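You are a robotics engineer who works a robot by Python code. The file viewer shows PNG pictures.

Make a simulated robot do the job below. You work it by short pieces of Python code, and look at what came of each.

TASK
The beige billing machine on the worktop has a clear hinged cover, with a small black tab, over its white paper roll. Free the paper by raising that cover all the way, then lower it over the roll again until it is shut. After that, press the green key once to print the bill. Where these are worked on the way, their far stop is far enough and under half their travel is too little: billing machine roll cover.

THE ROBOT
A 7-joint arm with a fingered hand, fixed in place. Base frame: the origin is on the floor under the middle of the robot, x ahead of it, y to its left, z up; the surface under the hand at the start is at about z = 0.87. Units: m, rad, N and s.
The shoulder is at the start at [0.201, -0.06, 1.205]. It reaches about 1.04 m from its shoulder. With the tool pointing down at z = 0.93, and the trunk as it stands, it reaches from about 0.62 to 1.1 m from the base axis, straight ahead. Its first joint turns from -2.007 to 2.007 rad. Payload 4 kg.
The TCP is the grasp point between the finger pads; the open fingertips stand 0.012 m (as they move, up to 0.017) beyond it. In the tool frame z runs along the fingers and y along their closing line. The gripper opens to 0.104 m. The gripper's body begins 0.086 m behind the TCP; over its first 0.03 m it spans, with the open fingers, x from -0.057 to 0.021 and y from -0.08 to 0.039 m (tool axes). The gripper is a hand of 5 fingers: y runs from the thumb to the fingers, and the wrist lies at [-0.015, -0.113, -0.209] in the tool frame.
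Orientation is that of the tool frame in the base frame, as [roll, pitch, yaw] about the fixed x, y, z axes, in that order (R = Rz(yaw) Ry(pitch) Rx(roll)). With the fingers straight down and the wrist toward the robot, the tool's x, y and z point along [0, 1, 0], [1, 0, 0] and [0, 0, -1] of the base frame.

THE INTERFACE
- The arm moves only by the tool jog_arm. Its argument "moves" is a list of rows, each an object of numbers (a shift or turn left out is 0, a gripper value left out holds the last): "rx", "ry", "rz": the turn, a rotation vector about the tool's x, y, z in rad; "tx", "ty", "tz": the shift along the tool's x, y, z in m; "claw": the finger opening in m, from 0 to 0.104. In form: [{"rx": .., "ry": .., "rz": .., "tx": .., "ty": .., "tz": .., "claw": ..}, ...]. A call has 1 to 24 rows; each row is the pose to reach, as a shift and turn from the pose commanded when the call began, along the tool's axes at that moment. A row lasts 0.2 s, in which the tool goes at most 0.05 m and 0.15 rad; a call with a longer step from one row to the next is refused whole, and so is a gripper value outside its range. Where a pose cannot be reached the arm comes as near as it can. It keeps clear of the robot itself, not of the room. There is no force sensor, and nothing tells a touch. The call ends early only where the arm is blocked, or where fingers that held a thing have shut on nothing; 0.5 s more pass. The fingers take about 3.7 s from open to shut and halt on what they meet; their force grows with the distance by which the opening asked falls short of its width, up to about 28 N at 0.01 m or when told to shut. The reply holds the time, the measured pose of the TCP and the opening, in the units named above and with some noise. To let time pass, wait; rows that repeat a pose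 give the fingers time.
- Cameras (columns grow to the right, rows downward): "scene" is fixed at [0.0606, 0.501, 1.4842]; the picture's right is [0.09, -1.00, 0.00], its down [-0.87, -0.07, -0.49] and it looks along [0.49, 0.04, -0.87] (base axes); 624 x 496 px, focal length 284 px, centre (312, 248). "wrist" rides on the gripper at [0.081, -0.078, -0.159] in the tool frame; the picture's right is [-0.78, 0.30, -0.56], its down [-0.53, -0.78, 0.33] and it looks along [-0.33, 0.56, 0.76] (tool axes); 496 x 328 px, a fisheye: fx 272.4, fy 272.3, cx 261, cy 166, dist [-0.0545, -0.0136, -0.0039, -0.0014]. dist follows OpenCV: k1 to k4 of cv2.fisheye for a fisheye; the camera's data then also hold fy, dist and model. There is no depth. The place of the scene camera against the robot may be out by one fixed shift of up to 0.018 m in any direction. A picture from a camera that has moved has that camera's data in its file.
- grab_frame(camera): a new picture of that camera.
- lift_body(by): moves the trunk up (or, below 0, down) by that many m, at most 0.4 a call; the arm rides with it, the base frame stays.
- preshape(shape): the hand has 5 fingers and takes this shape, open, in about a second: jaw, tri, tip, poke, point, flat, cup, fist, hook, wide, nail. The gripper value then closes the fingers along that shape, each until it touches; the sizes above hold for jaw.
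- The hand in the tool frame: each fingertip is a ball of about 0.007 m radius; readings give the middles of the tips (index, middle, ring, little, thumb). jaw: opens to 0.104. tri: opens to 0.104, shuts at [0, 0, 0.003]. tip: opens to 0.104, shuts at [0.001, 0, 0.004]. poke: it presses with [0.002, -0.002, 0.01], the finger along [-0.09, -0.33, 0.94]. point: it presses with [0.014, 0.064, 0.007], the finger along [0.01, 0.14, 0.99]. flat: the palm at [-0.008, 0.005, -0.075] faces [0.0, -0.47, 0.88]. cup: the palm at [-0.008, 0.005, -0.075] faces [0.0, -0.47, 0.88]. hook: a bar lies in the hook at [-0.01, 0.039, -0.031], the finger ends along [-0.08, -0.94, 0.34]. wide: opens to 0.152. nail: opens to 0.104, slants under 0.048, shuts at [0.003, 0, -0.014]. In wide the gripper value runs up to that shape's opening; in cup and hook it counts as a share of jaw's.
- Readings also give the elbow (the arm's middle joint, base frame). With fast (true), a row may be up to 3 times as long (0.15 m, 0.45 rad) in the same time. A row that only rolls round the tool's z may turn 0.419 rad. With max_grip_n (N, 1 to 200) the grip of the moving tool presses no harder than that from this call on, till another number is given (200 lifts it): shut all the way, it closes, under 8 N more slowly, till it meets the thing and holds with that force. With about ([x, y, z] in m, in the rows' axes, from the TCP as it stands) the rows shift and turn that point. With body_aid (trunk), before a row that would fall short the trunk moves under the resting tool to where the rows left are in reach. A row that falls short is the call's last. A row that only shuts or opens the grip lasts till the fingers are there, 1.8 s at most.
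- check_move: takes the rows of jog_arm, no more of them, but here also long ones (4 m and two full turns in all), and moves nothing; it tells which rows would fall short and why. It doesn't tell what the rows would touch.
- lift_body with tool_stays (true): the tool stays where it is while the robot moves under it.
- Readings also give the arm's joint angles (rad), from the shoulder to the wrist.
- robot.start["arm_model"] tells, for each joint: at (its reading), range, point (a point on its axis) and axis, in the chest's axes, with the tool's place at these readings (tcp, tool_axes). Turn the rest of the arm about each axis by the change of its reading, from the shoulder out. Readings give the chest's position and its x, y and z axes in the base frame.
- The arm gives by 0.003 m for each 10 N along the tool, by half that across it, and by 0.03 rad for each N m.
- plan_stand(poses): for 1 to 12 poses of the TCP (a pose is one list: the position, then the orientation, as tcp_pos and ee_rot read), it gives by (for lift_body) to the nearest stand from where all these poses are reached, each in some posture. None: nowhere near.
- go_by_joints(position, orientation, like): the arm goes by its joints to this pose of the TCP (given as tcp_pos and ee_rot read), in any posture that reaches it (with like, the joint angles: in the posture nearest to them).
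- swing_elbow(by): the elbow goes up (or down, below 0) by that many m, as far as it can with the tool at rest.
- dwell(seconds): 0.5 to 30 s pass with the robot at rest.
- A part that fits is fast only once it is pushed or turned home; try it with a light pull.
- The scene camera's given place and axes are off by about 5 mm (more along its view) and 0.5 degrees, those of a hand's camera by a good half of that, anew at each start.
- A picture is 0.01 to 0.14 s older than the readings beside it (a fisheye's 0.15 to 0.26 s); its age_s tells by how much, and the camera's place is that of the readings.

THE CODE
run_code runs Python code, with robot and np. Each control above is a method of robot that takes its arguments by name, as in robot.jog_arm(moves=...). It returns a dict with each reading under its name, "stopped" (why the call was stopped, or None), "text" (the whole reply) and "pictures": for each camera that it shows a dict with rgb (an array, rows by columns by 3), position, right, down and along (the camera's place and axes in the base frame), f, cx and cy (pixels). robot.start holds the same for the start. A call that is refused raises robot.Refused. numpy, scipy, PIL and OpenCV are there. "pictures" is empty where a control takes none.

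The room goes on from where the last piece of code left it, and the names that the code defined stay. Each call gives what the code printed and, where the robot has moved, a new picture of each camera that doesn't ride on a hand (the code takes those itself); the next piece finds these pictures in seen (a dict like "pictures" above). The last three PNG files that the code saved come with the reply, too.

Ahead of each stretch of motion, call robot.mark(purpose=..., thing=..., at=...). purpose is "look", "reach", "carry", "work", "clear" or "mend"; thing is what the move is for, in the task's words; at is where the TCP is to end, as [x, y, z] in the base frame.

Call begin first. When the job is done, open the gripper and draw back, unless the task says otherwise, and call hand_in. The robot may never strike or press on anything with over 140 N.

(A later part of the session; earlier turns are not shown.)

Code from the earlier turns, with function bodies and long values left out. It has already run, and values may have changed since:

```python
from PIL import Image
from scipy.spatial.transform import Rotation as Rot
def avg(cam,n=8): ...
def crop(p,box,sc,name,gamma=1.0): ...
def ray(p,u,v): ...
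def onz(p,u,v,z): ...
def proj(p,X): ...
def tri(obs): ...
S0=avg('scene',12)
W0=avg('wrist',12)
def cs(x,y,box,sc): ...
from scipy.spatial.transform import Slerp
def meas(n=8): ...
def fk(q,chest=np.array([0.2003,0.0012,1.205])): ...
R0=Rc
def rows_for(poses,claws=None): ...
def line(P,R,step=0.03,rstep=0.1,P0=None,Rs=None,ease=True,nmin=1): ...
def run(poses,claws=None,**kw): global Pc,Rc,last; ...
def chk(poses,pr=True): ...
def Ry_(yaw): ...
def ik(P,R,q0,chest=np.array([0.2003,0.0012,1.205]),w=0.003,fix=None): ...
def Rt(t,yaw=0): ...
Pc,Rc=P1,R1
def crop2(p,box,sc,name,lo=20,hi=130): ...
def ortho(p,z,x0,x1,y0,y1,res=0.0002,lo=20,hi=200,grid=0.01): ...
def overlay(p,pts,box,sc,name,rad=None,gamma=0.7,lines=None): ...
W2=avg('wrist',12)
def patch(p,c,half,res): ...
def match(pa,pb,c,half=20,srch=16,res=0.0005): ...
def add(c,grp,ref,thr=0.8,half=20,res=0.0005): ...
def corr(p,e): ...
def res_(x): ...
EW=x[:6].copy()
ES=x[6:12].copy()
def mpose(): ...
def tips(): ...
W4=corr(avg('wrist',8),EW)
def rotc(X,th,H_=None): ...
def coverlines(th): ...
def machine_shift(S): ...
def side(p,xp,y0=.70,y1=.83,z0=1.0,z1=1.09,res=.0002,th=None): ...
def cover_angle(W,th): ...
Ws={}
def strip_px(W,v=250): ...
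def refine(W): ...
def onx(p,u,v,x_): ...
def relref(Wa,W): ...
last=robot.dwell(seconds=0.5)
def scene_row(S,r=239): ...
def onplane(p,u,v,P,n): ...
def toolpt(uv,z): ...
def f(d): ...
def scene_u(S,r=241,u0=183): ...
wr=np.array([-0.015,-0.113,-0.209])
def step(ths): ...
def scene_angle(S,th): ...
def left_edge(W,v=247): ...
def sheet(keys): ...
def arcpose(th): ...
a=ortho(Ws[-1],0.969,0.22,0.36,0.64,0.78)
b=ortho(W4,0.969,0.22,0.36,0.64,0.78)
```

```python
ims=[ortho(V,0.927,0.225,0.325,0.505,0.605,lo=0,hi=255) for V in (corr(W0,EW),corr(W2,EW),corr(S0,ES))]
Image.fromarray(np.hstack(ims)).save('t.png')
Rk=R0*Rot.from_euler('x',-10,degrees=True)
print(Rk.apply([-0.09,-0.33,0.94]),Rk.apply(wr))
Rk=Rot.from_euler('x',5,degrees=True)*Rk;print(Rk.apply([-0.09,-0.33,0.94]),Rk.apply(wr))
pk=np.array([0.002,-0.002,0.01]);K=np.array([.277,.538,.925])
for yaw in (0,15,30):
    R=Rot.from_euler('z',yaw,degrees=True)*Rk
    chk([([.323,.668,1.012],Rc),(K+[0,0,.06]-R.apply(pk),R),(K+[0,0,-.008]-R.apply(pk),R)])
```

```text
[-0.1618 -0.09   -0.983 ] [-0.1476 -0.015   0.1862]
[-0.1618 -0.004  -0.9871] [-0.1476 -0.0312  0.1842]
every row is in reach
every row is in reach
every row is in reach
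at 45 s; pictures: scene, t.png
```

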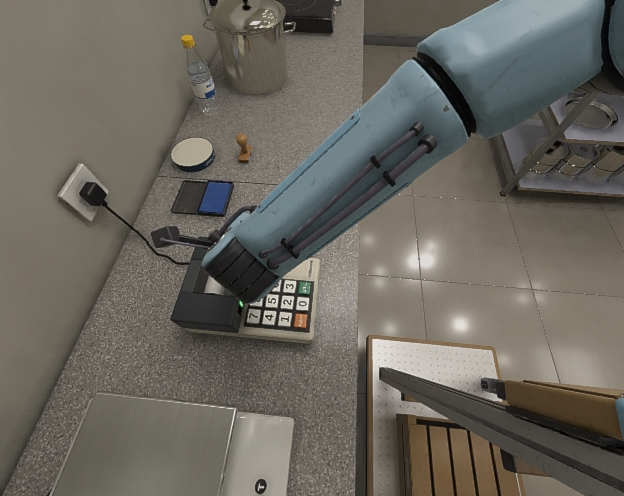

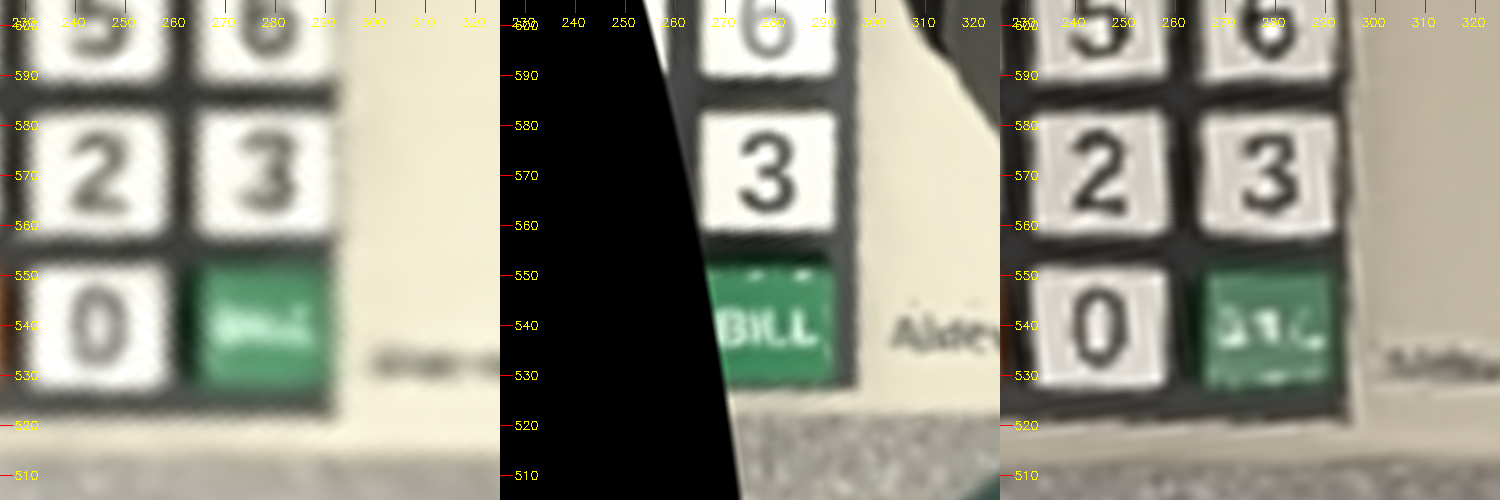

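```python
K=np.array([.279,.5392,.926])
robot.mark(purpose='clear',thing='black tab of the roll cover',at=[.3235,.678,.981])
run([(Pc+[0,0,.001],Rc),(Pc+[0,0,.001],Rc)],[0.0,0.017])
Pa=K+[0,0,.055]-Rk.apply(pk)
robot.mark(purpose='reach',thing='green key',at=Pa.tolist())
from scipy.interpolate import PchipInterpolator
wp=np.array([Pc,[.3232,.677,.990],[.322,.665,1.012],[.308,.615,1.018],[.288,.562,1.004],Pa])
pc_=PchipInterpolator([0,1.7,3.6,6,8.4,11],wp);sl=Slerp([0,1],Rot.concatenate([Rc,Rk]))
run([(pc_(i),sl(np.clip((i-3)/8,0,1))) for i in range(1,12)],0.017)
last=robot.preshape(shape='poke');print(last['text'])
W11=corr(avg('wrist',6),EW);S11=avg('scene',8)
overlay(W11,list(tips())+[K],(0,80,400,328),3,'w.png',0.007,.8)
crop(S11,(165,230,265,340),7,'s.png',0.6);a=np.array(Image.open('s.png'));crop(S0,(165,230,265,340),7,'s.png',0.6)
Image.fromarray(np.hstack([a,np.array(Image.open('s.png'))])).save('s.png')
print(tips())
```

```text
time_s: 46.4
tcp_pos: [0.3252, 0.679, 0.9822]
ee_rot: [-3.137, -0.353, 1.571]
width: 0.0194
shape: tip
fingertips: [[-0.0004, 0.0165, 0.0042], [-0.009, -0.0024, -0.0498], [-0.0247, -0.0074, -0.058], [-0.0362, -0.0087, -0.0637], [0.0006, -0.018, 0.0032]]
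joint angles: [-1.201, 1.033, 0.585, 1.447, -1.527, 1.063, 2.632]
elbow: [0.3173, 0.3054, 1.3939]
joints allow a turn about the tool's z of: [1.571, -1.396]
trunk travel left (down, up): [-0.74, 0.17]
chest position: [0.2005, 0.0014, 1.2052]
chest axes: [[1.0, 0.0, -0.0006], [0.0, 1.0, -0.0008], [0.0006, 0.0008, 1.0]]
cmd [0.3232 0.6784 0.9792] [ 3.1416 -0.3513  1.5708] stopped: None
time_s: 49.1
tcp_pos: [0.2794, 0.5373, 0.9919]
ee_rot: [2.972, -0.087, 1.575]
width: 0.0183
shape: tip
fingertips: [[-0.0004, 0.0165, 0.0042], [-0.0091, -0.0034, -0.0476], [-0.0248, -0.0074, -0.0558], [-0.0352, -0.0079, -0.0622], [-0.0004, -0.0167, 0.0028]]
joint angles: [-1.278, 0.888, 0.579, 1.775, -1.393, 1.312, 2.683]
elbow: [0.2818, 0.2825, 1.4459]
joints allow a turn about the tool's z of: [0.873, -4.363]
trunk travel left (down, up): [-0.74, 0.17]
chest position: [0.2012, 0.002, 1.2056]
chest axes: [[1.0, -0.0001, -0.0005], [0.0001, 1.0, -0.0009], [0.0005, 0.0009, 1.0]]
cmd [0.2792 0.5363 0.991 ] [ 2.9671 -0.0873  1.5708] stopped: None
time_s: 50.7
tcp_pos: [0.2791, 0.5358, 0.9924]
ee_rot: [2.972, -0.087, 1.575]
width: 0.0
shape: poke
fingertips: [[0.0021, 0.0058, 0.0053], [-0.009, -0.0033, -0.0411], [-0.0255, -0.0068, -0.0494], [-0.0391, -0.0091, -0.0549], [0.0108, 0.0, -0.0389]]
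joint angles: [-1.279, 0.89, 0.579, 1.775, -1.391, 1.314, 2.683]
elbow: [0.2802, 0.2802, 1.444]
trunk travel left (down, up): [-0.74, 0.17]
chest position: [0.2011, 0.002, 1.2056]
chest axes: [[1.0, 0.0, -0.0005], [0.0, 1.0, -0.0009], [0.0005, 0.0009, 1.0]]
[[0.2857 0.5383 0.9884]
 [0.269  0.5233 1.0314]
 [0.2642 0.5062 1.0375]
 [0.261  0.4922 1.0414]
 [0.2725 0.5432 1.0315]]
at 51 s; pictures: scene, w.png, s.png
```

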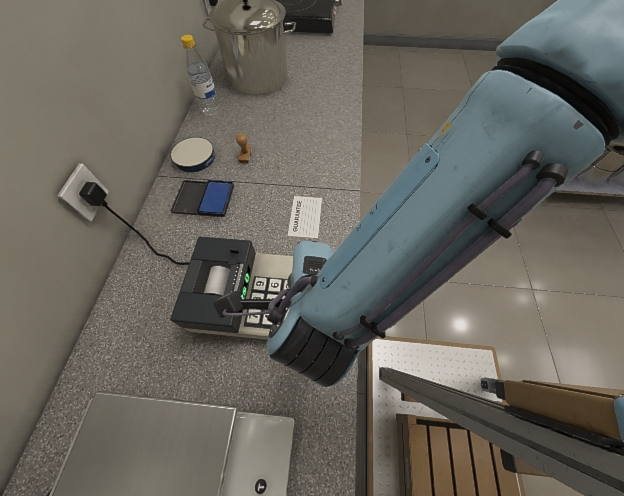

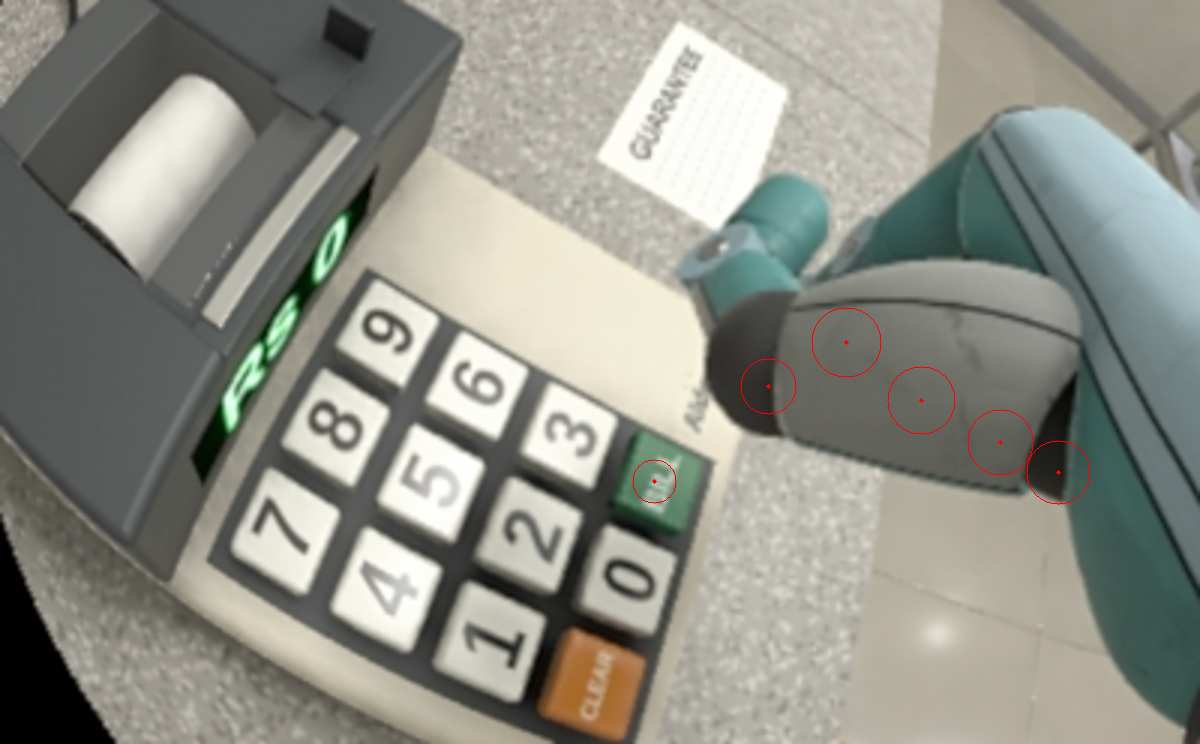

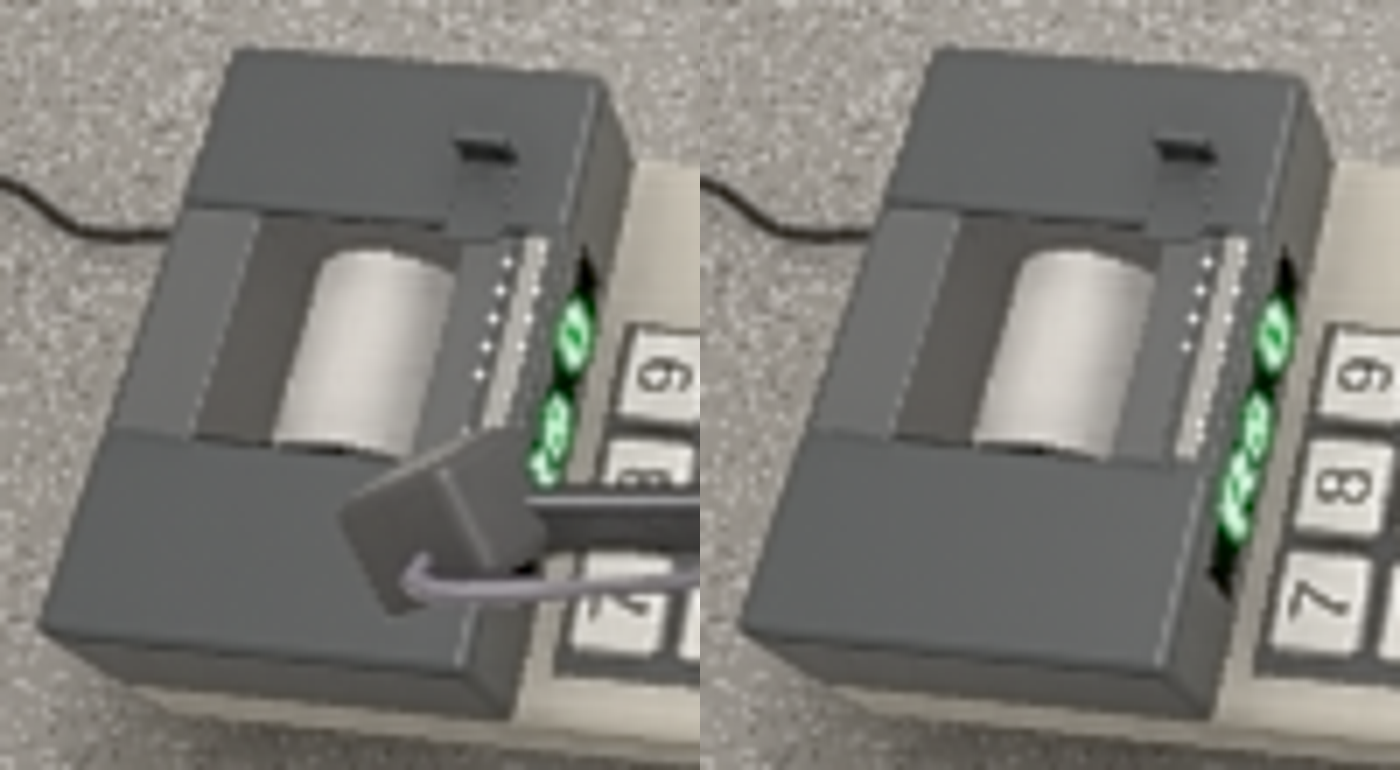

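```python
for c in [(.2787,.5395,.927),(.2787,.570,.927),(.245,.570,.927)]:
    ob=[(W11,*proj(W11,np.array(c))[0])]
    for V in (corr(W0,EW),corr(W2,EW)):
        m=match(W11,V,c,half=20,srch=10)
        if m and m[0]>.6: ob.append((V,*proj(V,m[1])[0]))
    if len(ob)>1: print(len(ob),tri(ob)[0])
Pk=np.array([.2742,.5368,.9290])
robot.mark(purpose='work',thing='green key',at=Pk.tolist())
run([(np.array(p),Rk) for p in [(.278,.5364,.984),(.276,.5366,.970),(.2745,.5368,.955),(.2742,.5368,.944),(.2742,.5368,.937),(.2742,.5368,.932),Pk]])
W12=corr(avg('wrist',2),EW)
overlay(W12,[],(0,0,400,328),3,'w.png',0.007,.8);print(tips()[0])
```

```text
2 [0.2748 0.5417 0.9326]
2 [0.2744 0.5715 0.9336]
2 [0.2428 0.5713 0.9313]
time_s: 52.6
tcp_pos: [0.2743, 0.5339, 0.9308]
ee_rot: [2.972, -0.089, 1.574]
width: 0.0
shape: poke
fingertips: [[0.0029, 0.0005, 0.0024], [-0.0096, -0.0042, -0.0474], [-0.0248, -0.0071, -0.0549], [-0.0374, -0.0097, -0.0614], [0.0058, -0.0028, -0.0414]]
joint angles: [-1.312, 1.002, 0.545, 1.754, -1.456, 1.293, 2.773]
elbow: [0.2755, 0.3082, 1.4038]
joints allow a turn about the tool's z of: [1.396, -4.538]
trunk travel left (down, up): [-0.74, 0.17]
chest position: [0.2011, 0.0013, 1.205]
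chest axes: [[1.0, 0.0, -0.0004], [0.0, 1.0, -0.0007], [0.0004, 0.0007, 1.0]]
cmd [0.2742 0.5368 0.929 ] [ 2.9671 -0.0873  1.5708] stopped: None
[0.2752 0.537  0.9288]
at 53 s; pictures: scene, w.png
```

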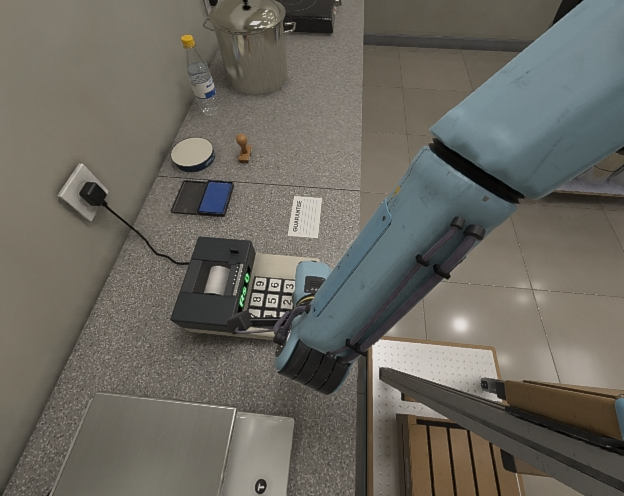

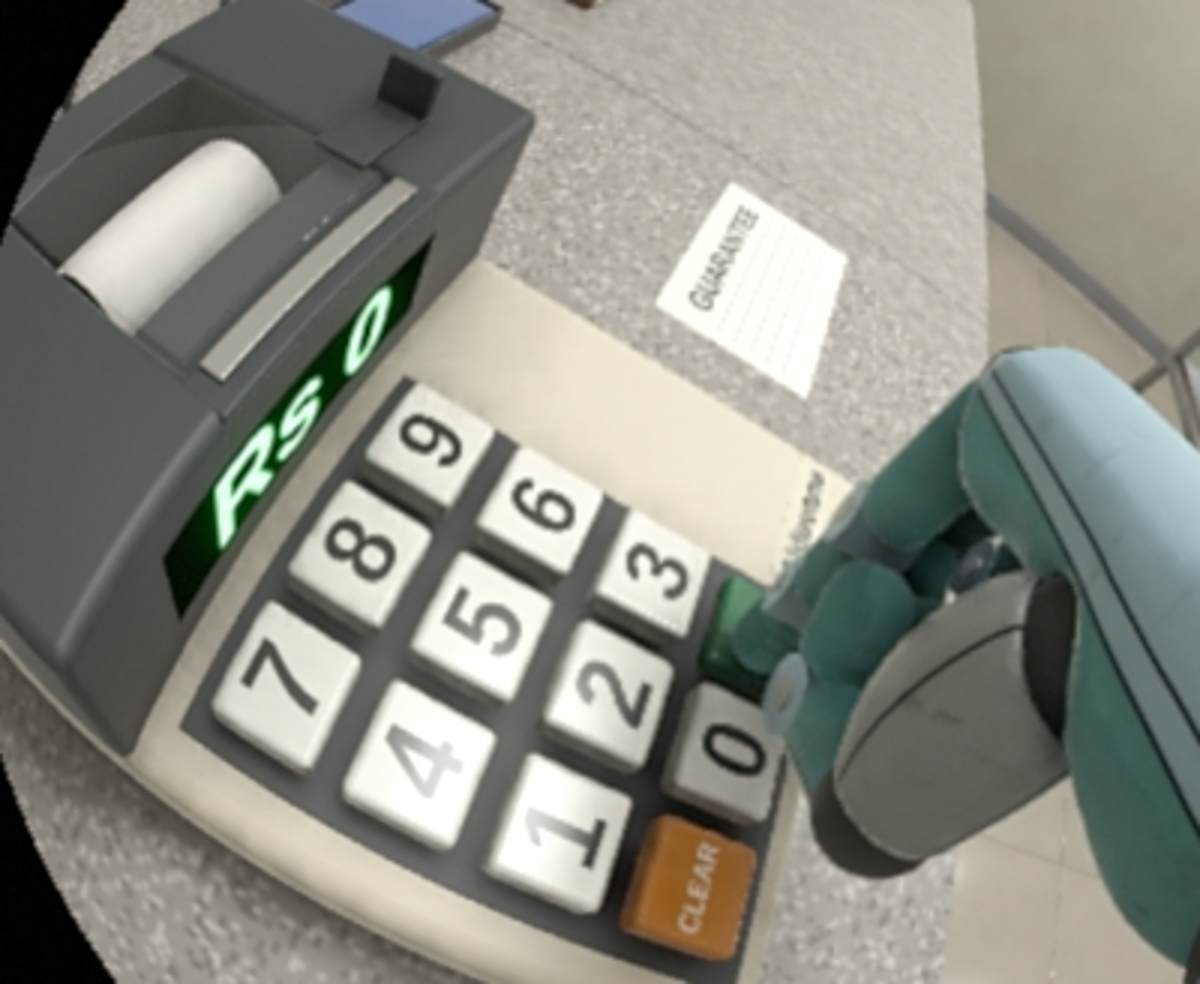

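```python
W12=corr(avg('wrist',8),EW)
ims=[ortho(V,0.927,0.215,0.315,0.505,0.605,res=.00014,lo=0,hi=230) for V in (W11,W12)]
Image.fromarray(np.hstack(ims)).save('t.png');print(W12['position'])
```

```text
[0.1682 0.6056 1.0819]
at 53 s; pictures: t.png
```

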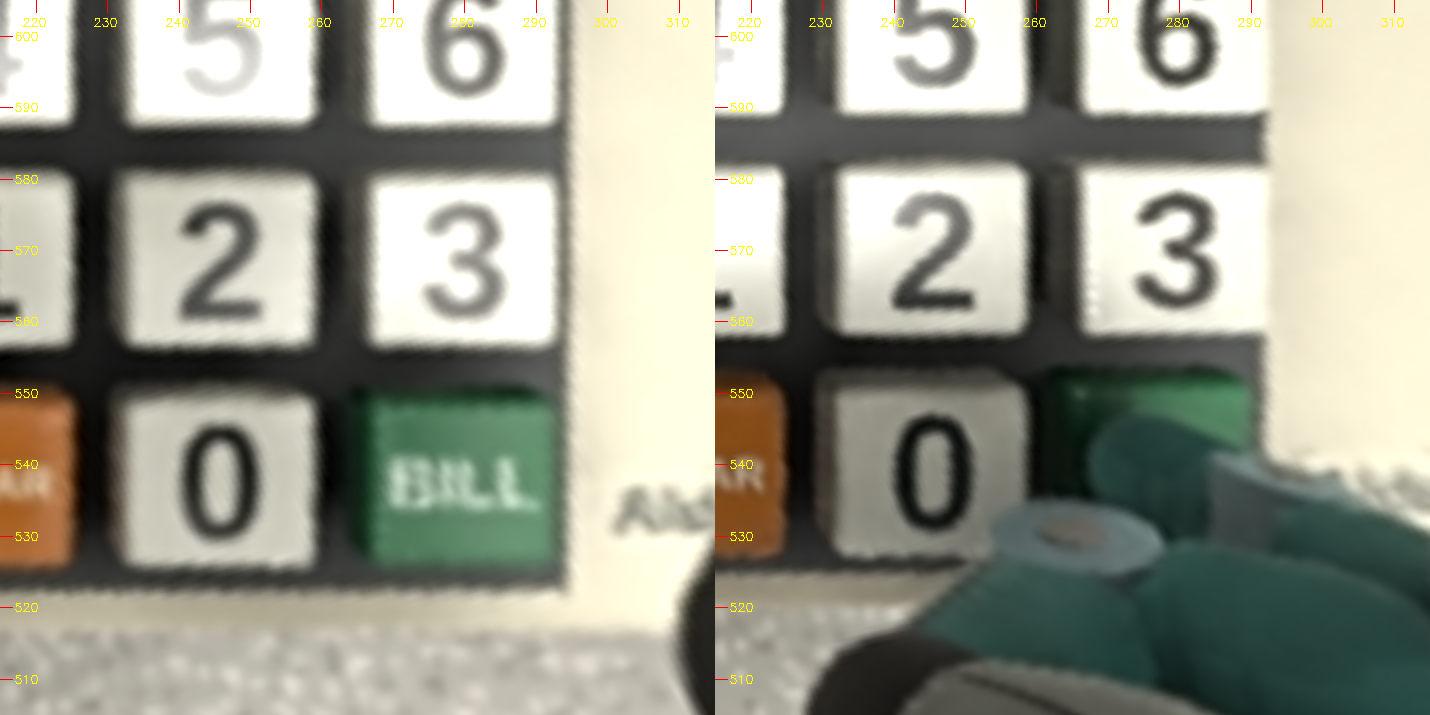

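```python
robot.mark(purpose='work',thing='green key',at=(Pc+[0,0,-.0032]).tolist())
run([(Pc+[0,0,-.002],Rk),(Pc+[0,0,-.0032],Rk)])
W13=corr(avg('wrist',4),EW)
overlay(W13,[],(0,0,400,328),3,'w.png',0.007,.8);print(tips()[0])
ims=[ortho(V,0.927,0.215,0.315,0.505,0.605,res=.00014,lo=0,hi=230) for V in (W12,W13)]
Image.fromarray(np.hstack(ims)).save('t.png');print(W13['position'])
```

```text
time_s: 53.3
tcp_pos: [0.2757, 0.5368, 0.9316]
ee_rot: [2.968, -0.092, 1.571]
width: 0.0
shape: poke
fingertips: [[0.0017, 0.0004, 0.0025], [-0.0096, -0.0042, -0.0474], [-0.0248, -0.0071, -0.0549], [-0.0374, -0.0097, -0.0614], [0.0058, -0.0028, -0.0414]]
joint angles: [-1.312, 1.005, 0.541, 1.751, -1.457, 1.295, 2.773]
elbow: [0.2755, 0.3082, 1.4038]
joints allow a turn about the tool's z of: [1.396, -4.538]
trunk travel left (down, up): [-0.74, 0.17]
chest position: [0.2011, 0.0008, 1.205]
chest axes: [[1.0, -0.0001, -0.0004], [0.0001, 1.0, -0.0003], [0.0004, 0.0003, 1.0]]
cmd [0.2742 0.5368 0.9258] [ 2.9671 -0.0873  1.5708] stopped: None
[0.2765 0.5387 0.9294]
[0.1695 0.6044 1.0799]
at 53 s; pictures: scene, w.png, t.png
```

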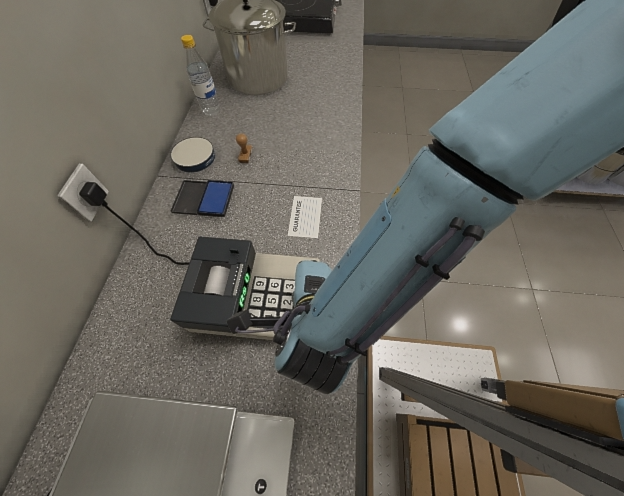

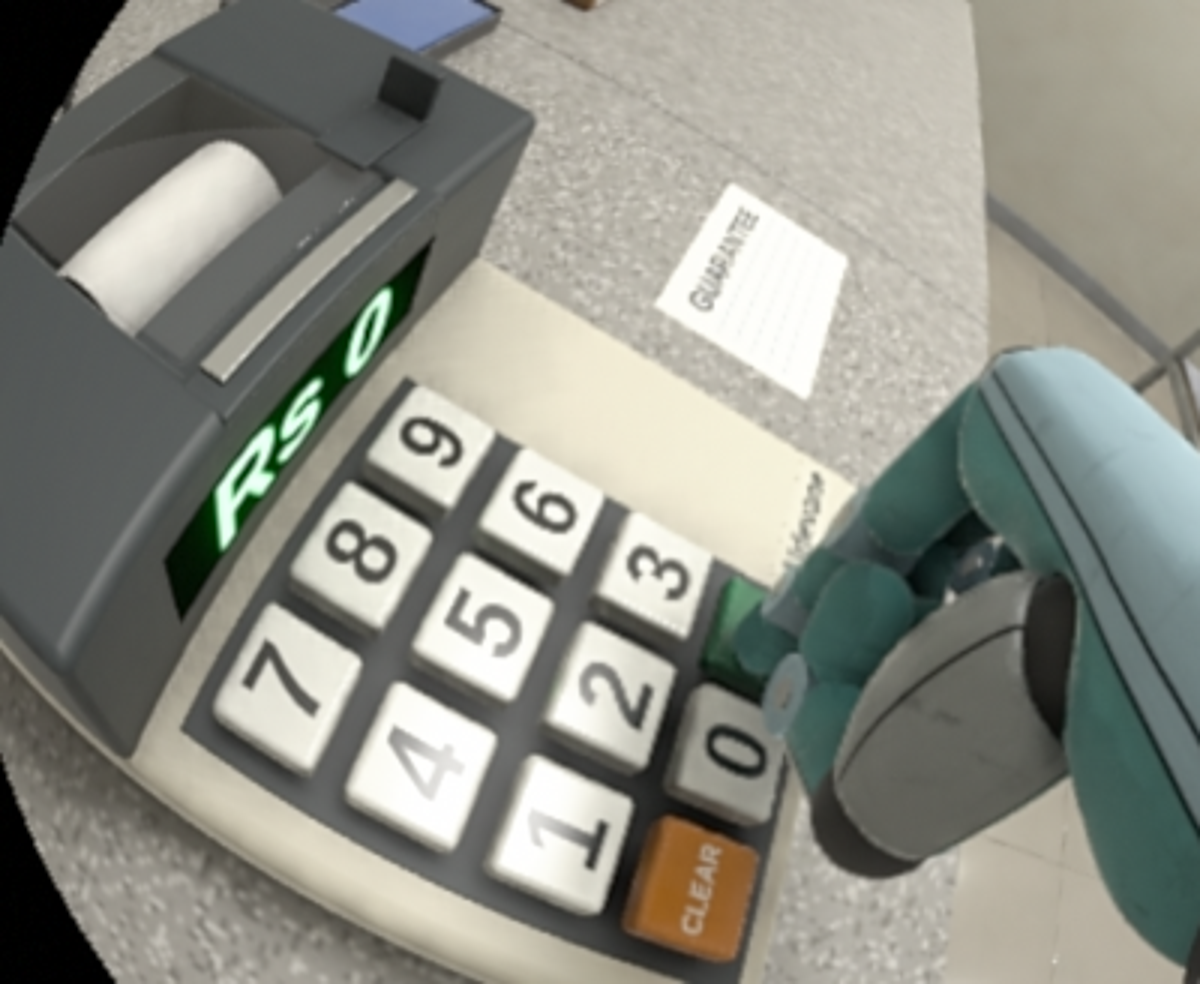

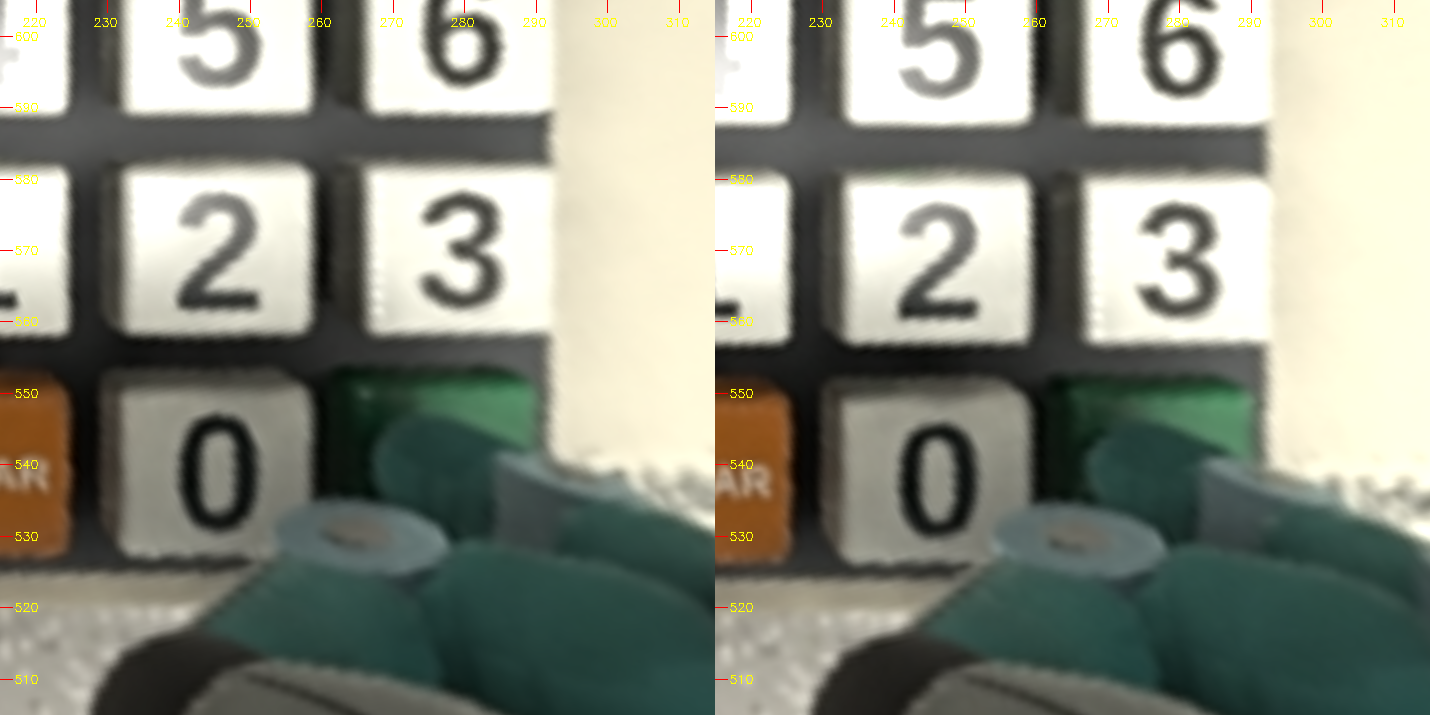

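```python
Pe=np.array([.285,.52,1.06])
ps=[(np.array(p),Rk) for p in [(.2742,.5368,.935),(.2742,.5368,.955),(.276,.534,.985),(.280,.528,1.018),(.283,.523,1.045),Pe]]
t=chk(ps)
robot.mark(purpose='clear',thing='green key',at=Pe.tolist())
if t.startswith('every'): run(ps)
else: run(ps[:3])
W14=corr(avg('wrist',4),EW)
overlay(W14,[],(0,0,400,328),3,'w.png',0.007,.8)
```

```text
every row is in reach
time_s: 55.0
tcp_pos: [0.2854, 0.5208, 1.0594]
ee_rot: [2.974, -0.089, 1.576]
width: 0.0
shape: poke
fingertips: [[0.002, -0.0001, 0.003], [-0.0096, -0.0042, -0.0474], [-0.0248, -0.0071, -0.0549], [-0.0374, -0.0097, -0.0614], [0.0058, -0.0028, -0.0414]]
joint angles: [-1.223, 0.752, 0.637, 1.829, -1.325, 1.339, 2.601]
elbow: [0.2869, 0.2424, 1.4915]
joints allow a turn about the tool's z of: [0.873, -3.84]
trunk travel left (down, up): [-0.74, 0.17]
chest position: [0.2012, 0.0014, 1.2051]
chest axes: [[1.0, 0.0001, -0.0005], [-0.0001, 1.0, -0.0008], [0.0005, 0.0008, 1.0]]
cmd [0.285 0.52  1.06 ] [ 2.9671 -0.0873  1.5708] stopped: None
at 55 s; pictures: scene, w.png
```

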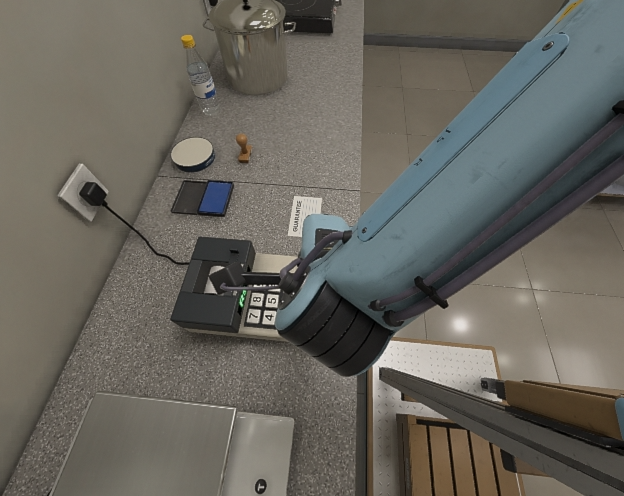

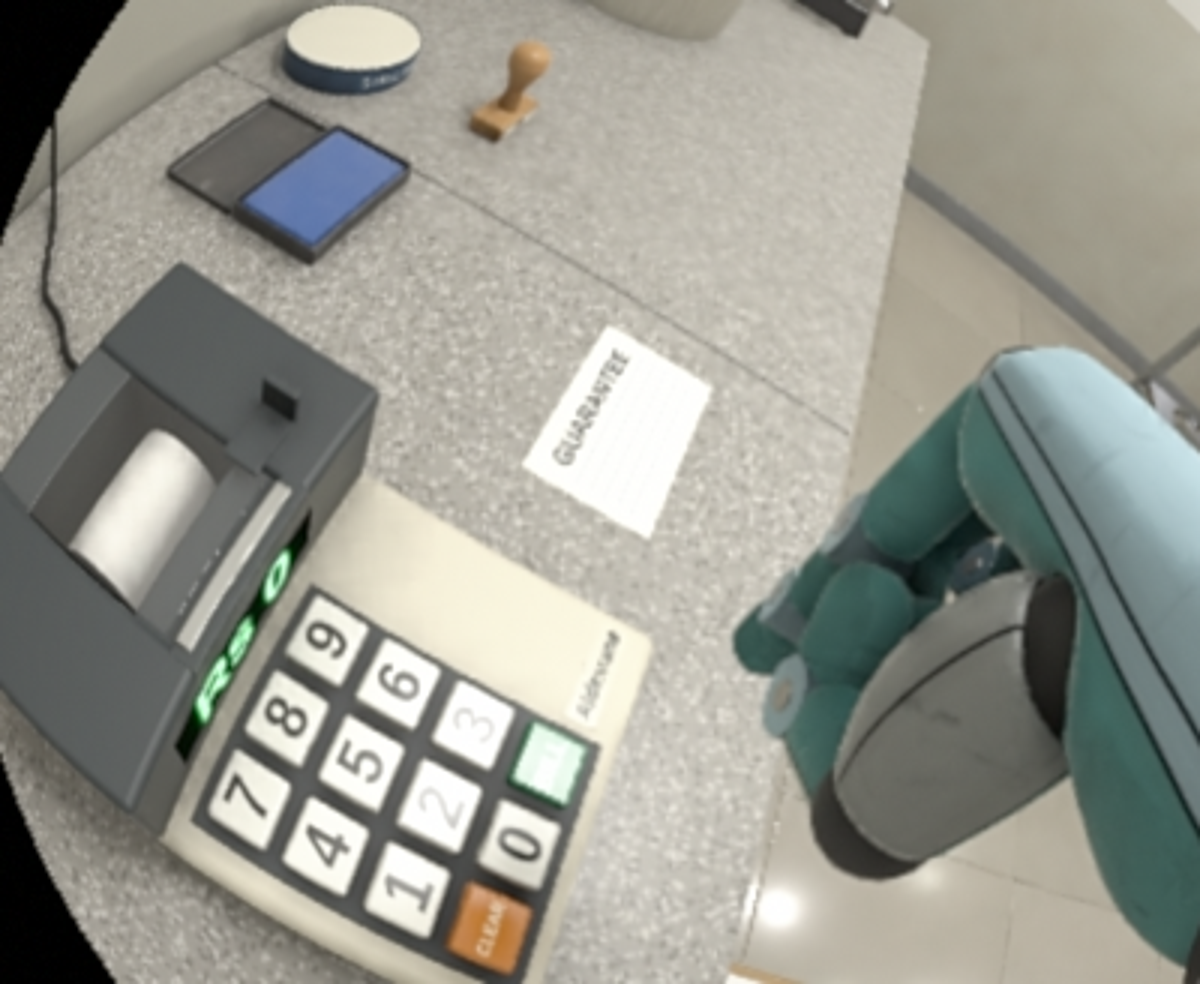

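```python
last=robot.preshape(shape='jaw')
last=robot.dwell(seconds=2.5);print(last['text'])
W15=corr(avg('wrist',6),EW);S15=avg('scene',6)
overlay(W15,[],(0,0,400,328),3,'w.png',0.007,.8);print(machine_shift(S15))
Image.fromarray(ortho(W15,0.927,0.185,0.315,0.505,0.665,res=.0002,lo=0,hi=255)).save('t.png')
```

```text
time_s: 58.6
tcp_pos: [0.2852, 0.5209, 1.0594]
ee_rot: [2.973, -0.089, 1.574]
width: 0.1032
shape: jaw
fingertips: [[0.0056, 0.0579, 0.0027], [-0.0113, 0.0596, 0.004], [-0.027, 0.0602, -0.0003], [-0.0431, 0.0571, -0.0186], [0.0008, -0.0597, 0.0021]]
joint angles: [-1.223, 0.752, 0.637, 1.829, -1.323, 1.34, 2.601]
elbow: [0.2869, 0.2424, 1.4915]
trunk travel left (down, up): [-0.74, 0.17]
chest position: [0.2012, 0.0014, 1.2051]
chest axes: [[1.0, 0.0, -0.0005], [0.0, 1.0, -0.0008], [0.0005, 0.0008, 1.0]]
[None, None, [-0.0, -0.0], [0.0, -0.0]]
at 59 s; pictures: scene, w.png, t.png
```

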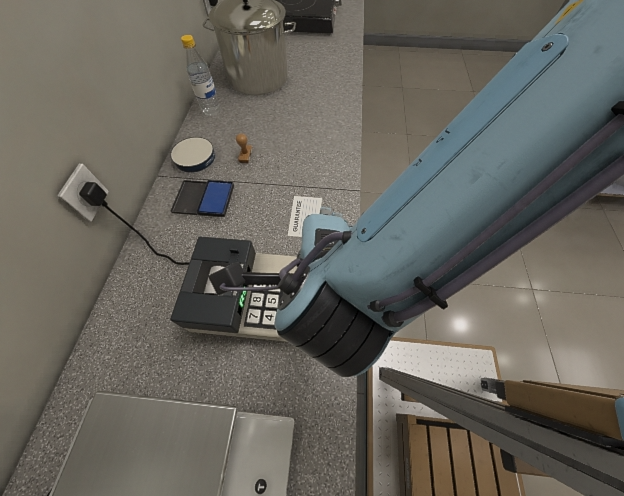

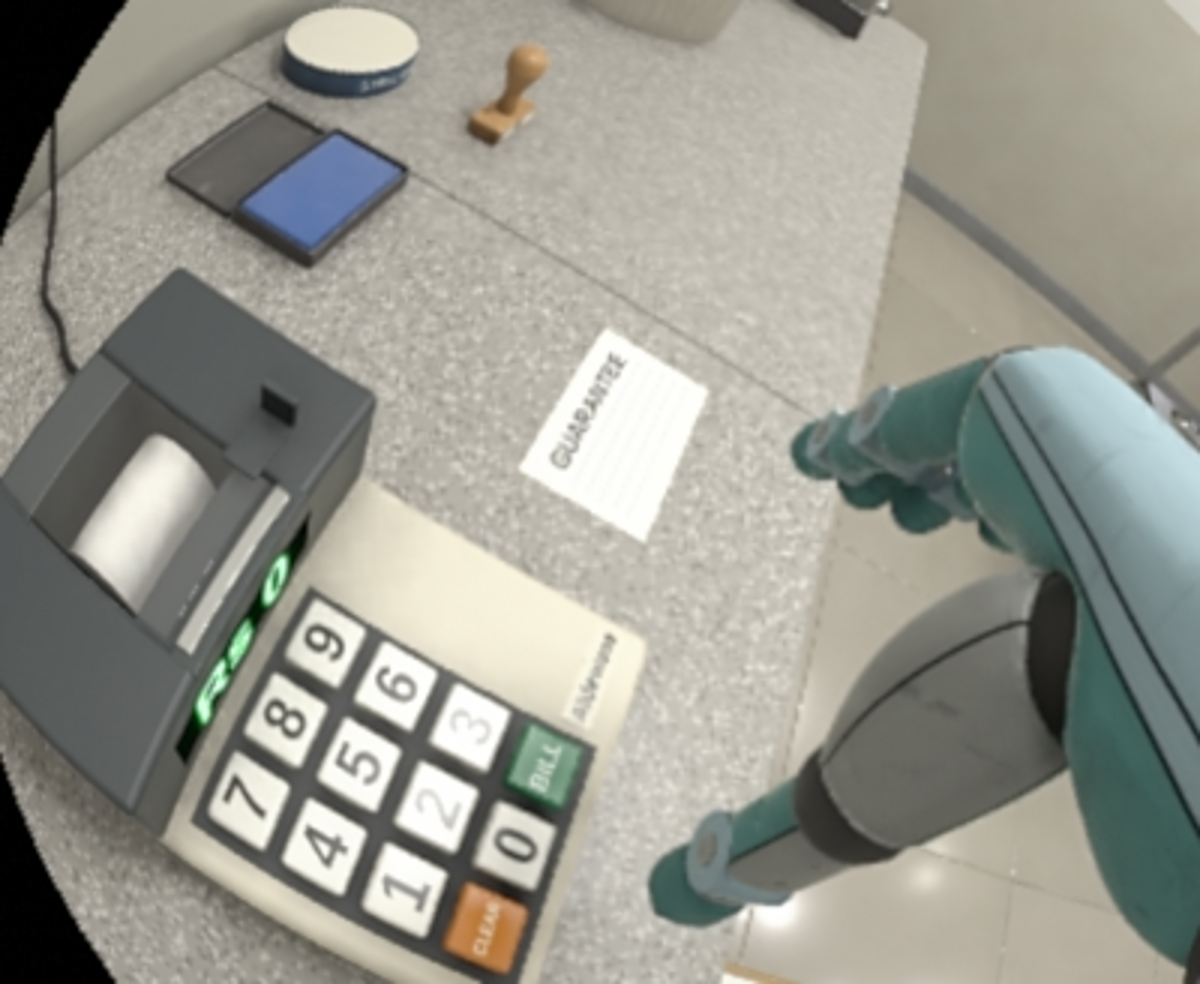

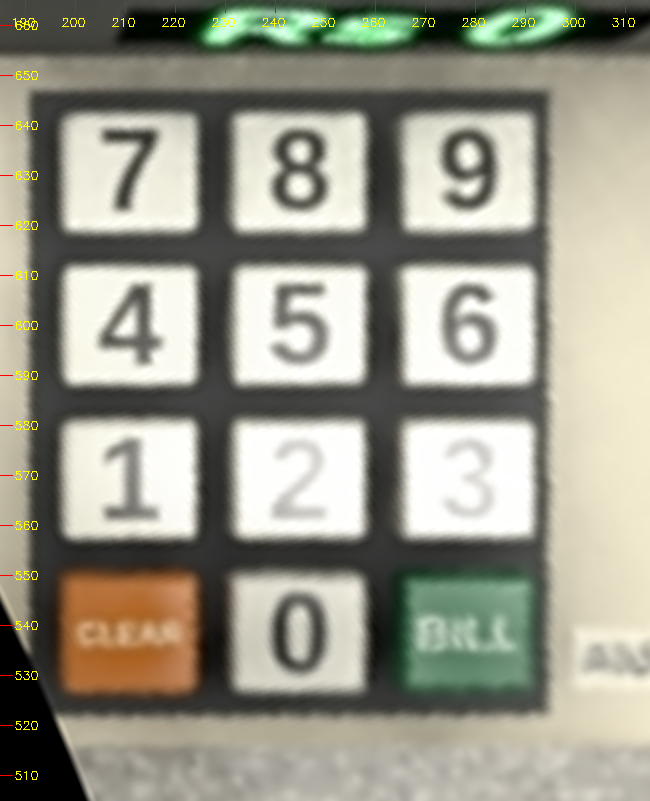

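Request:
hand_in()

```text
Handed in.
```

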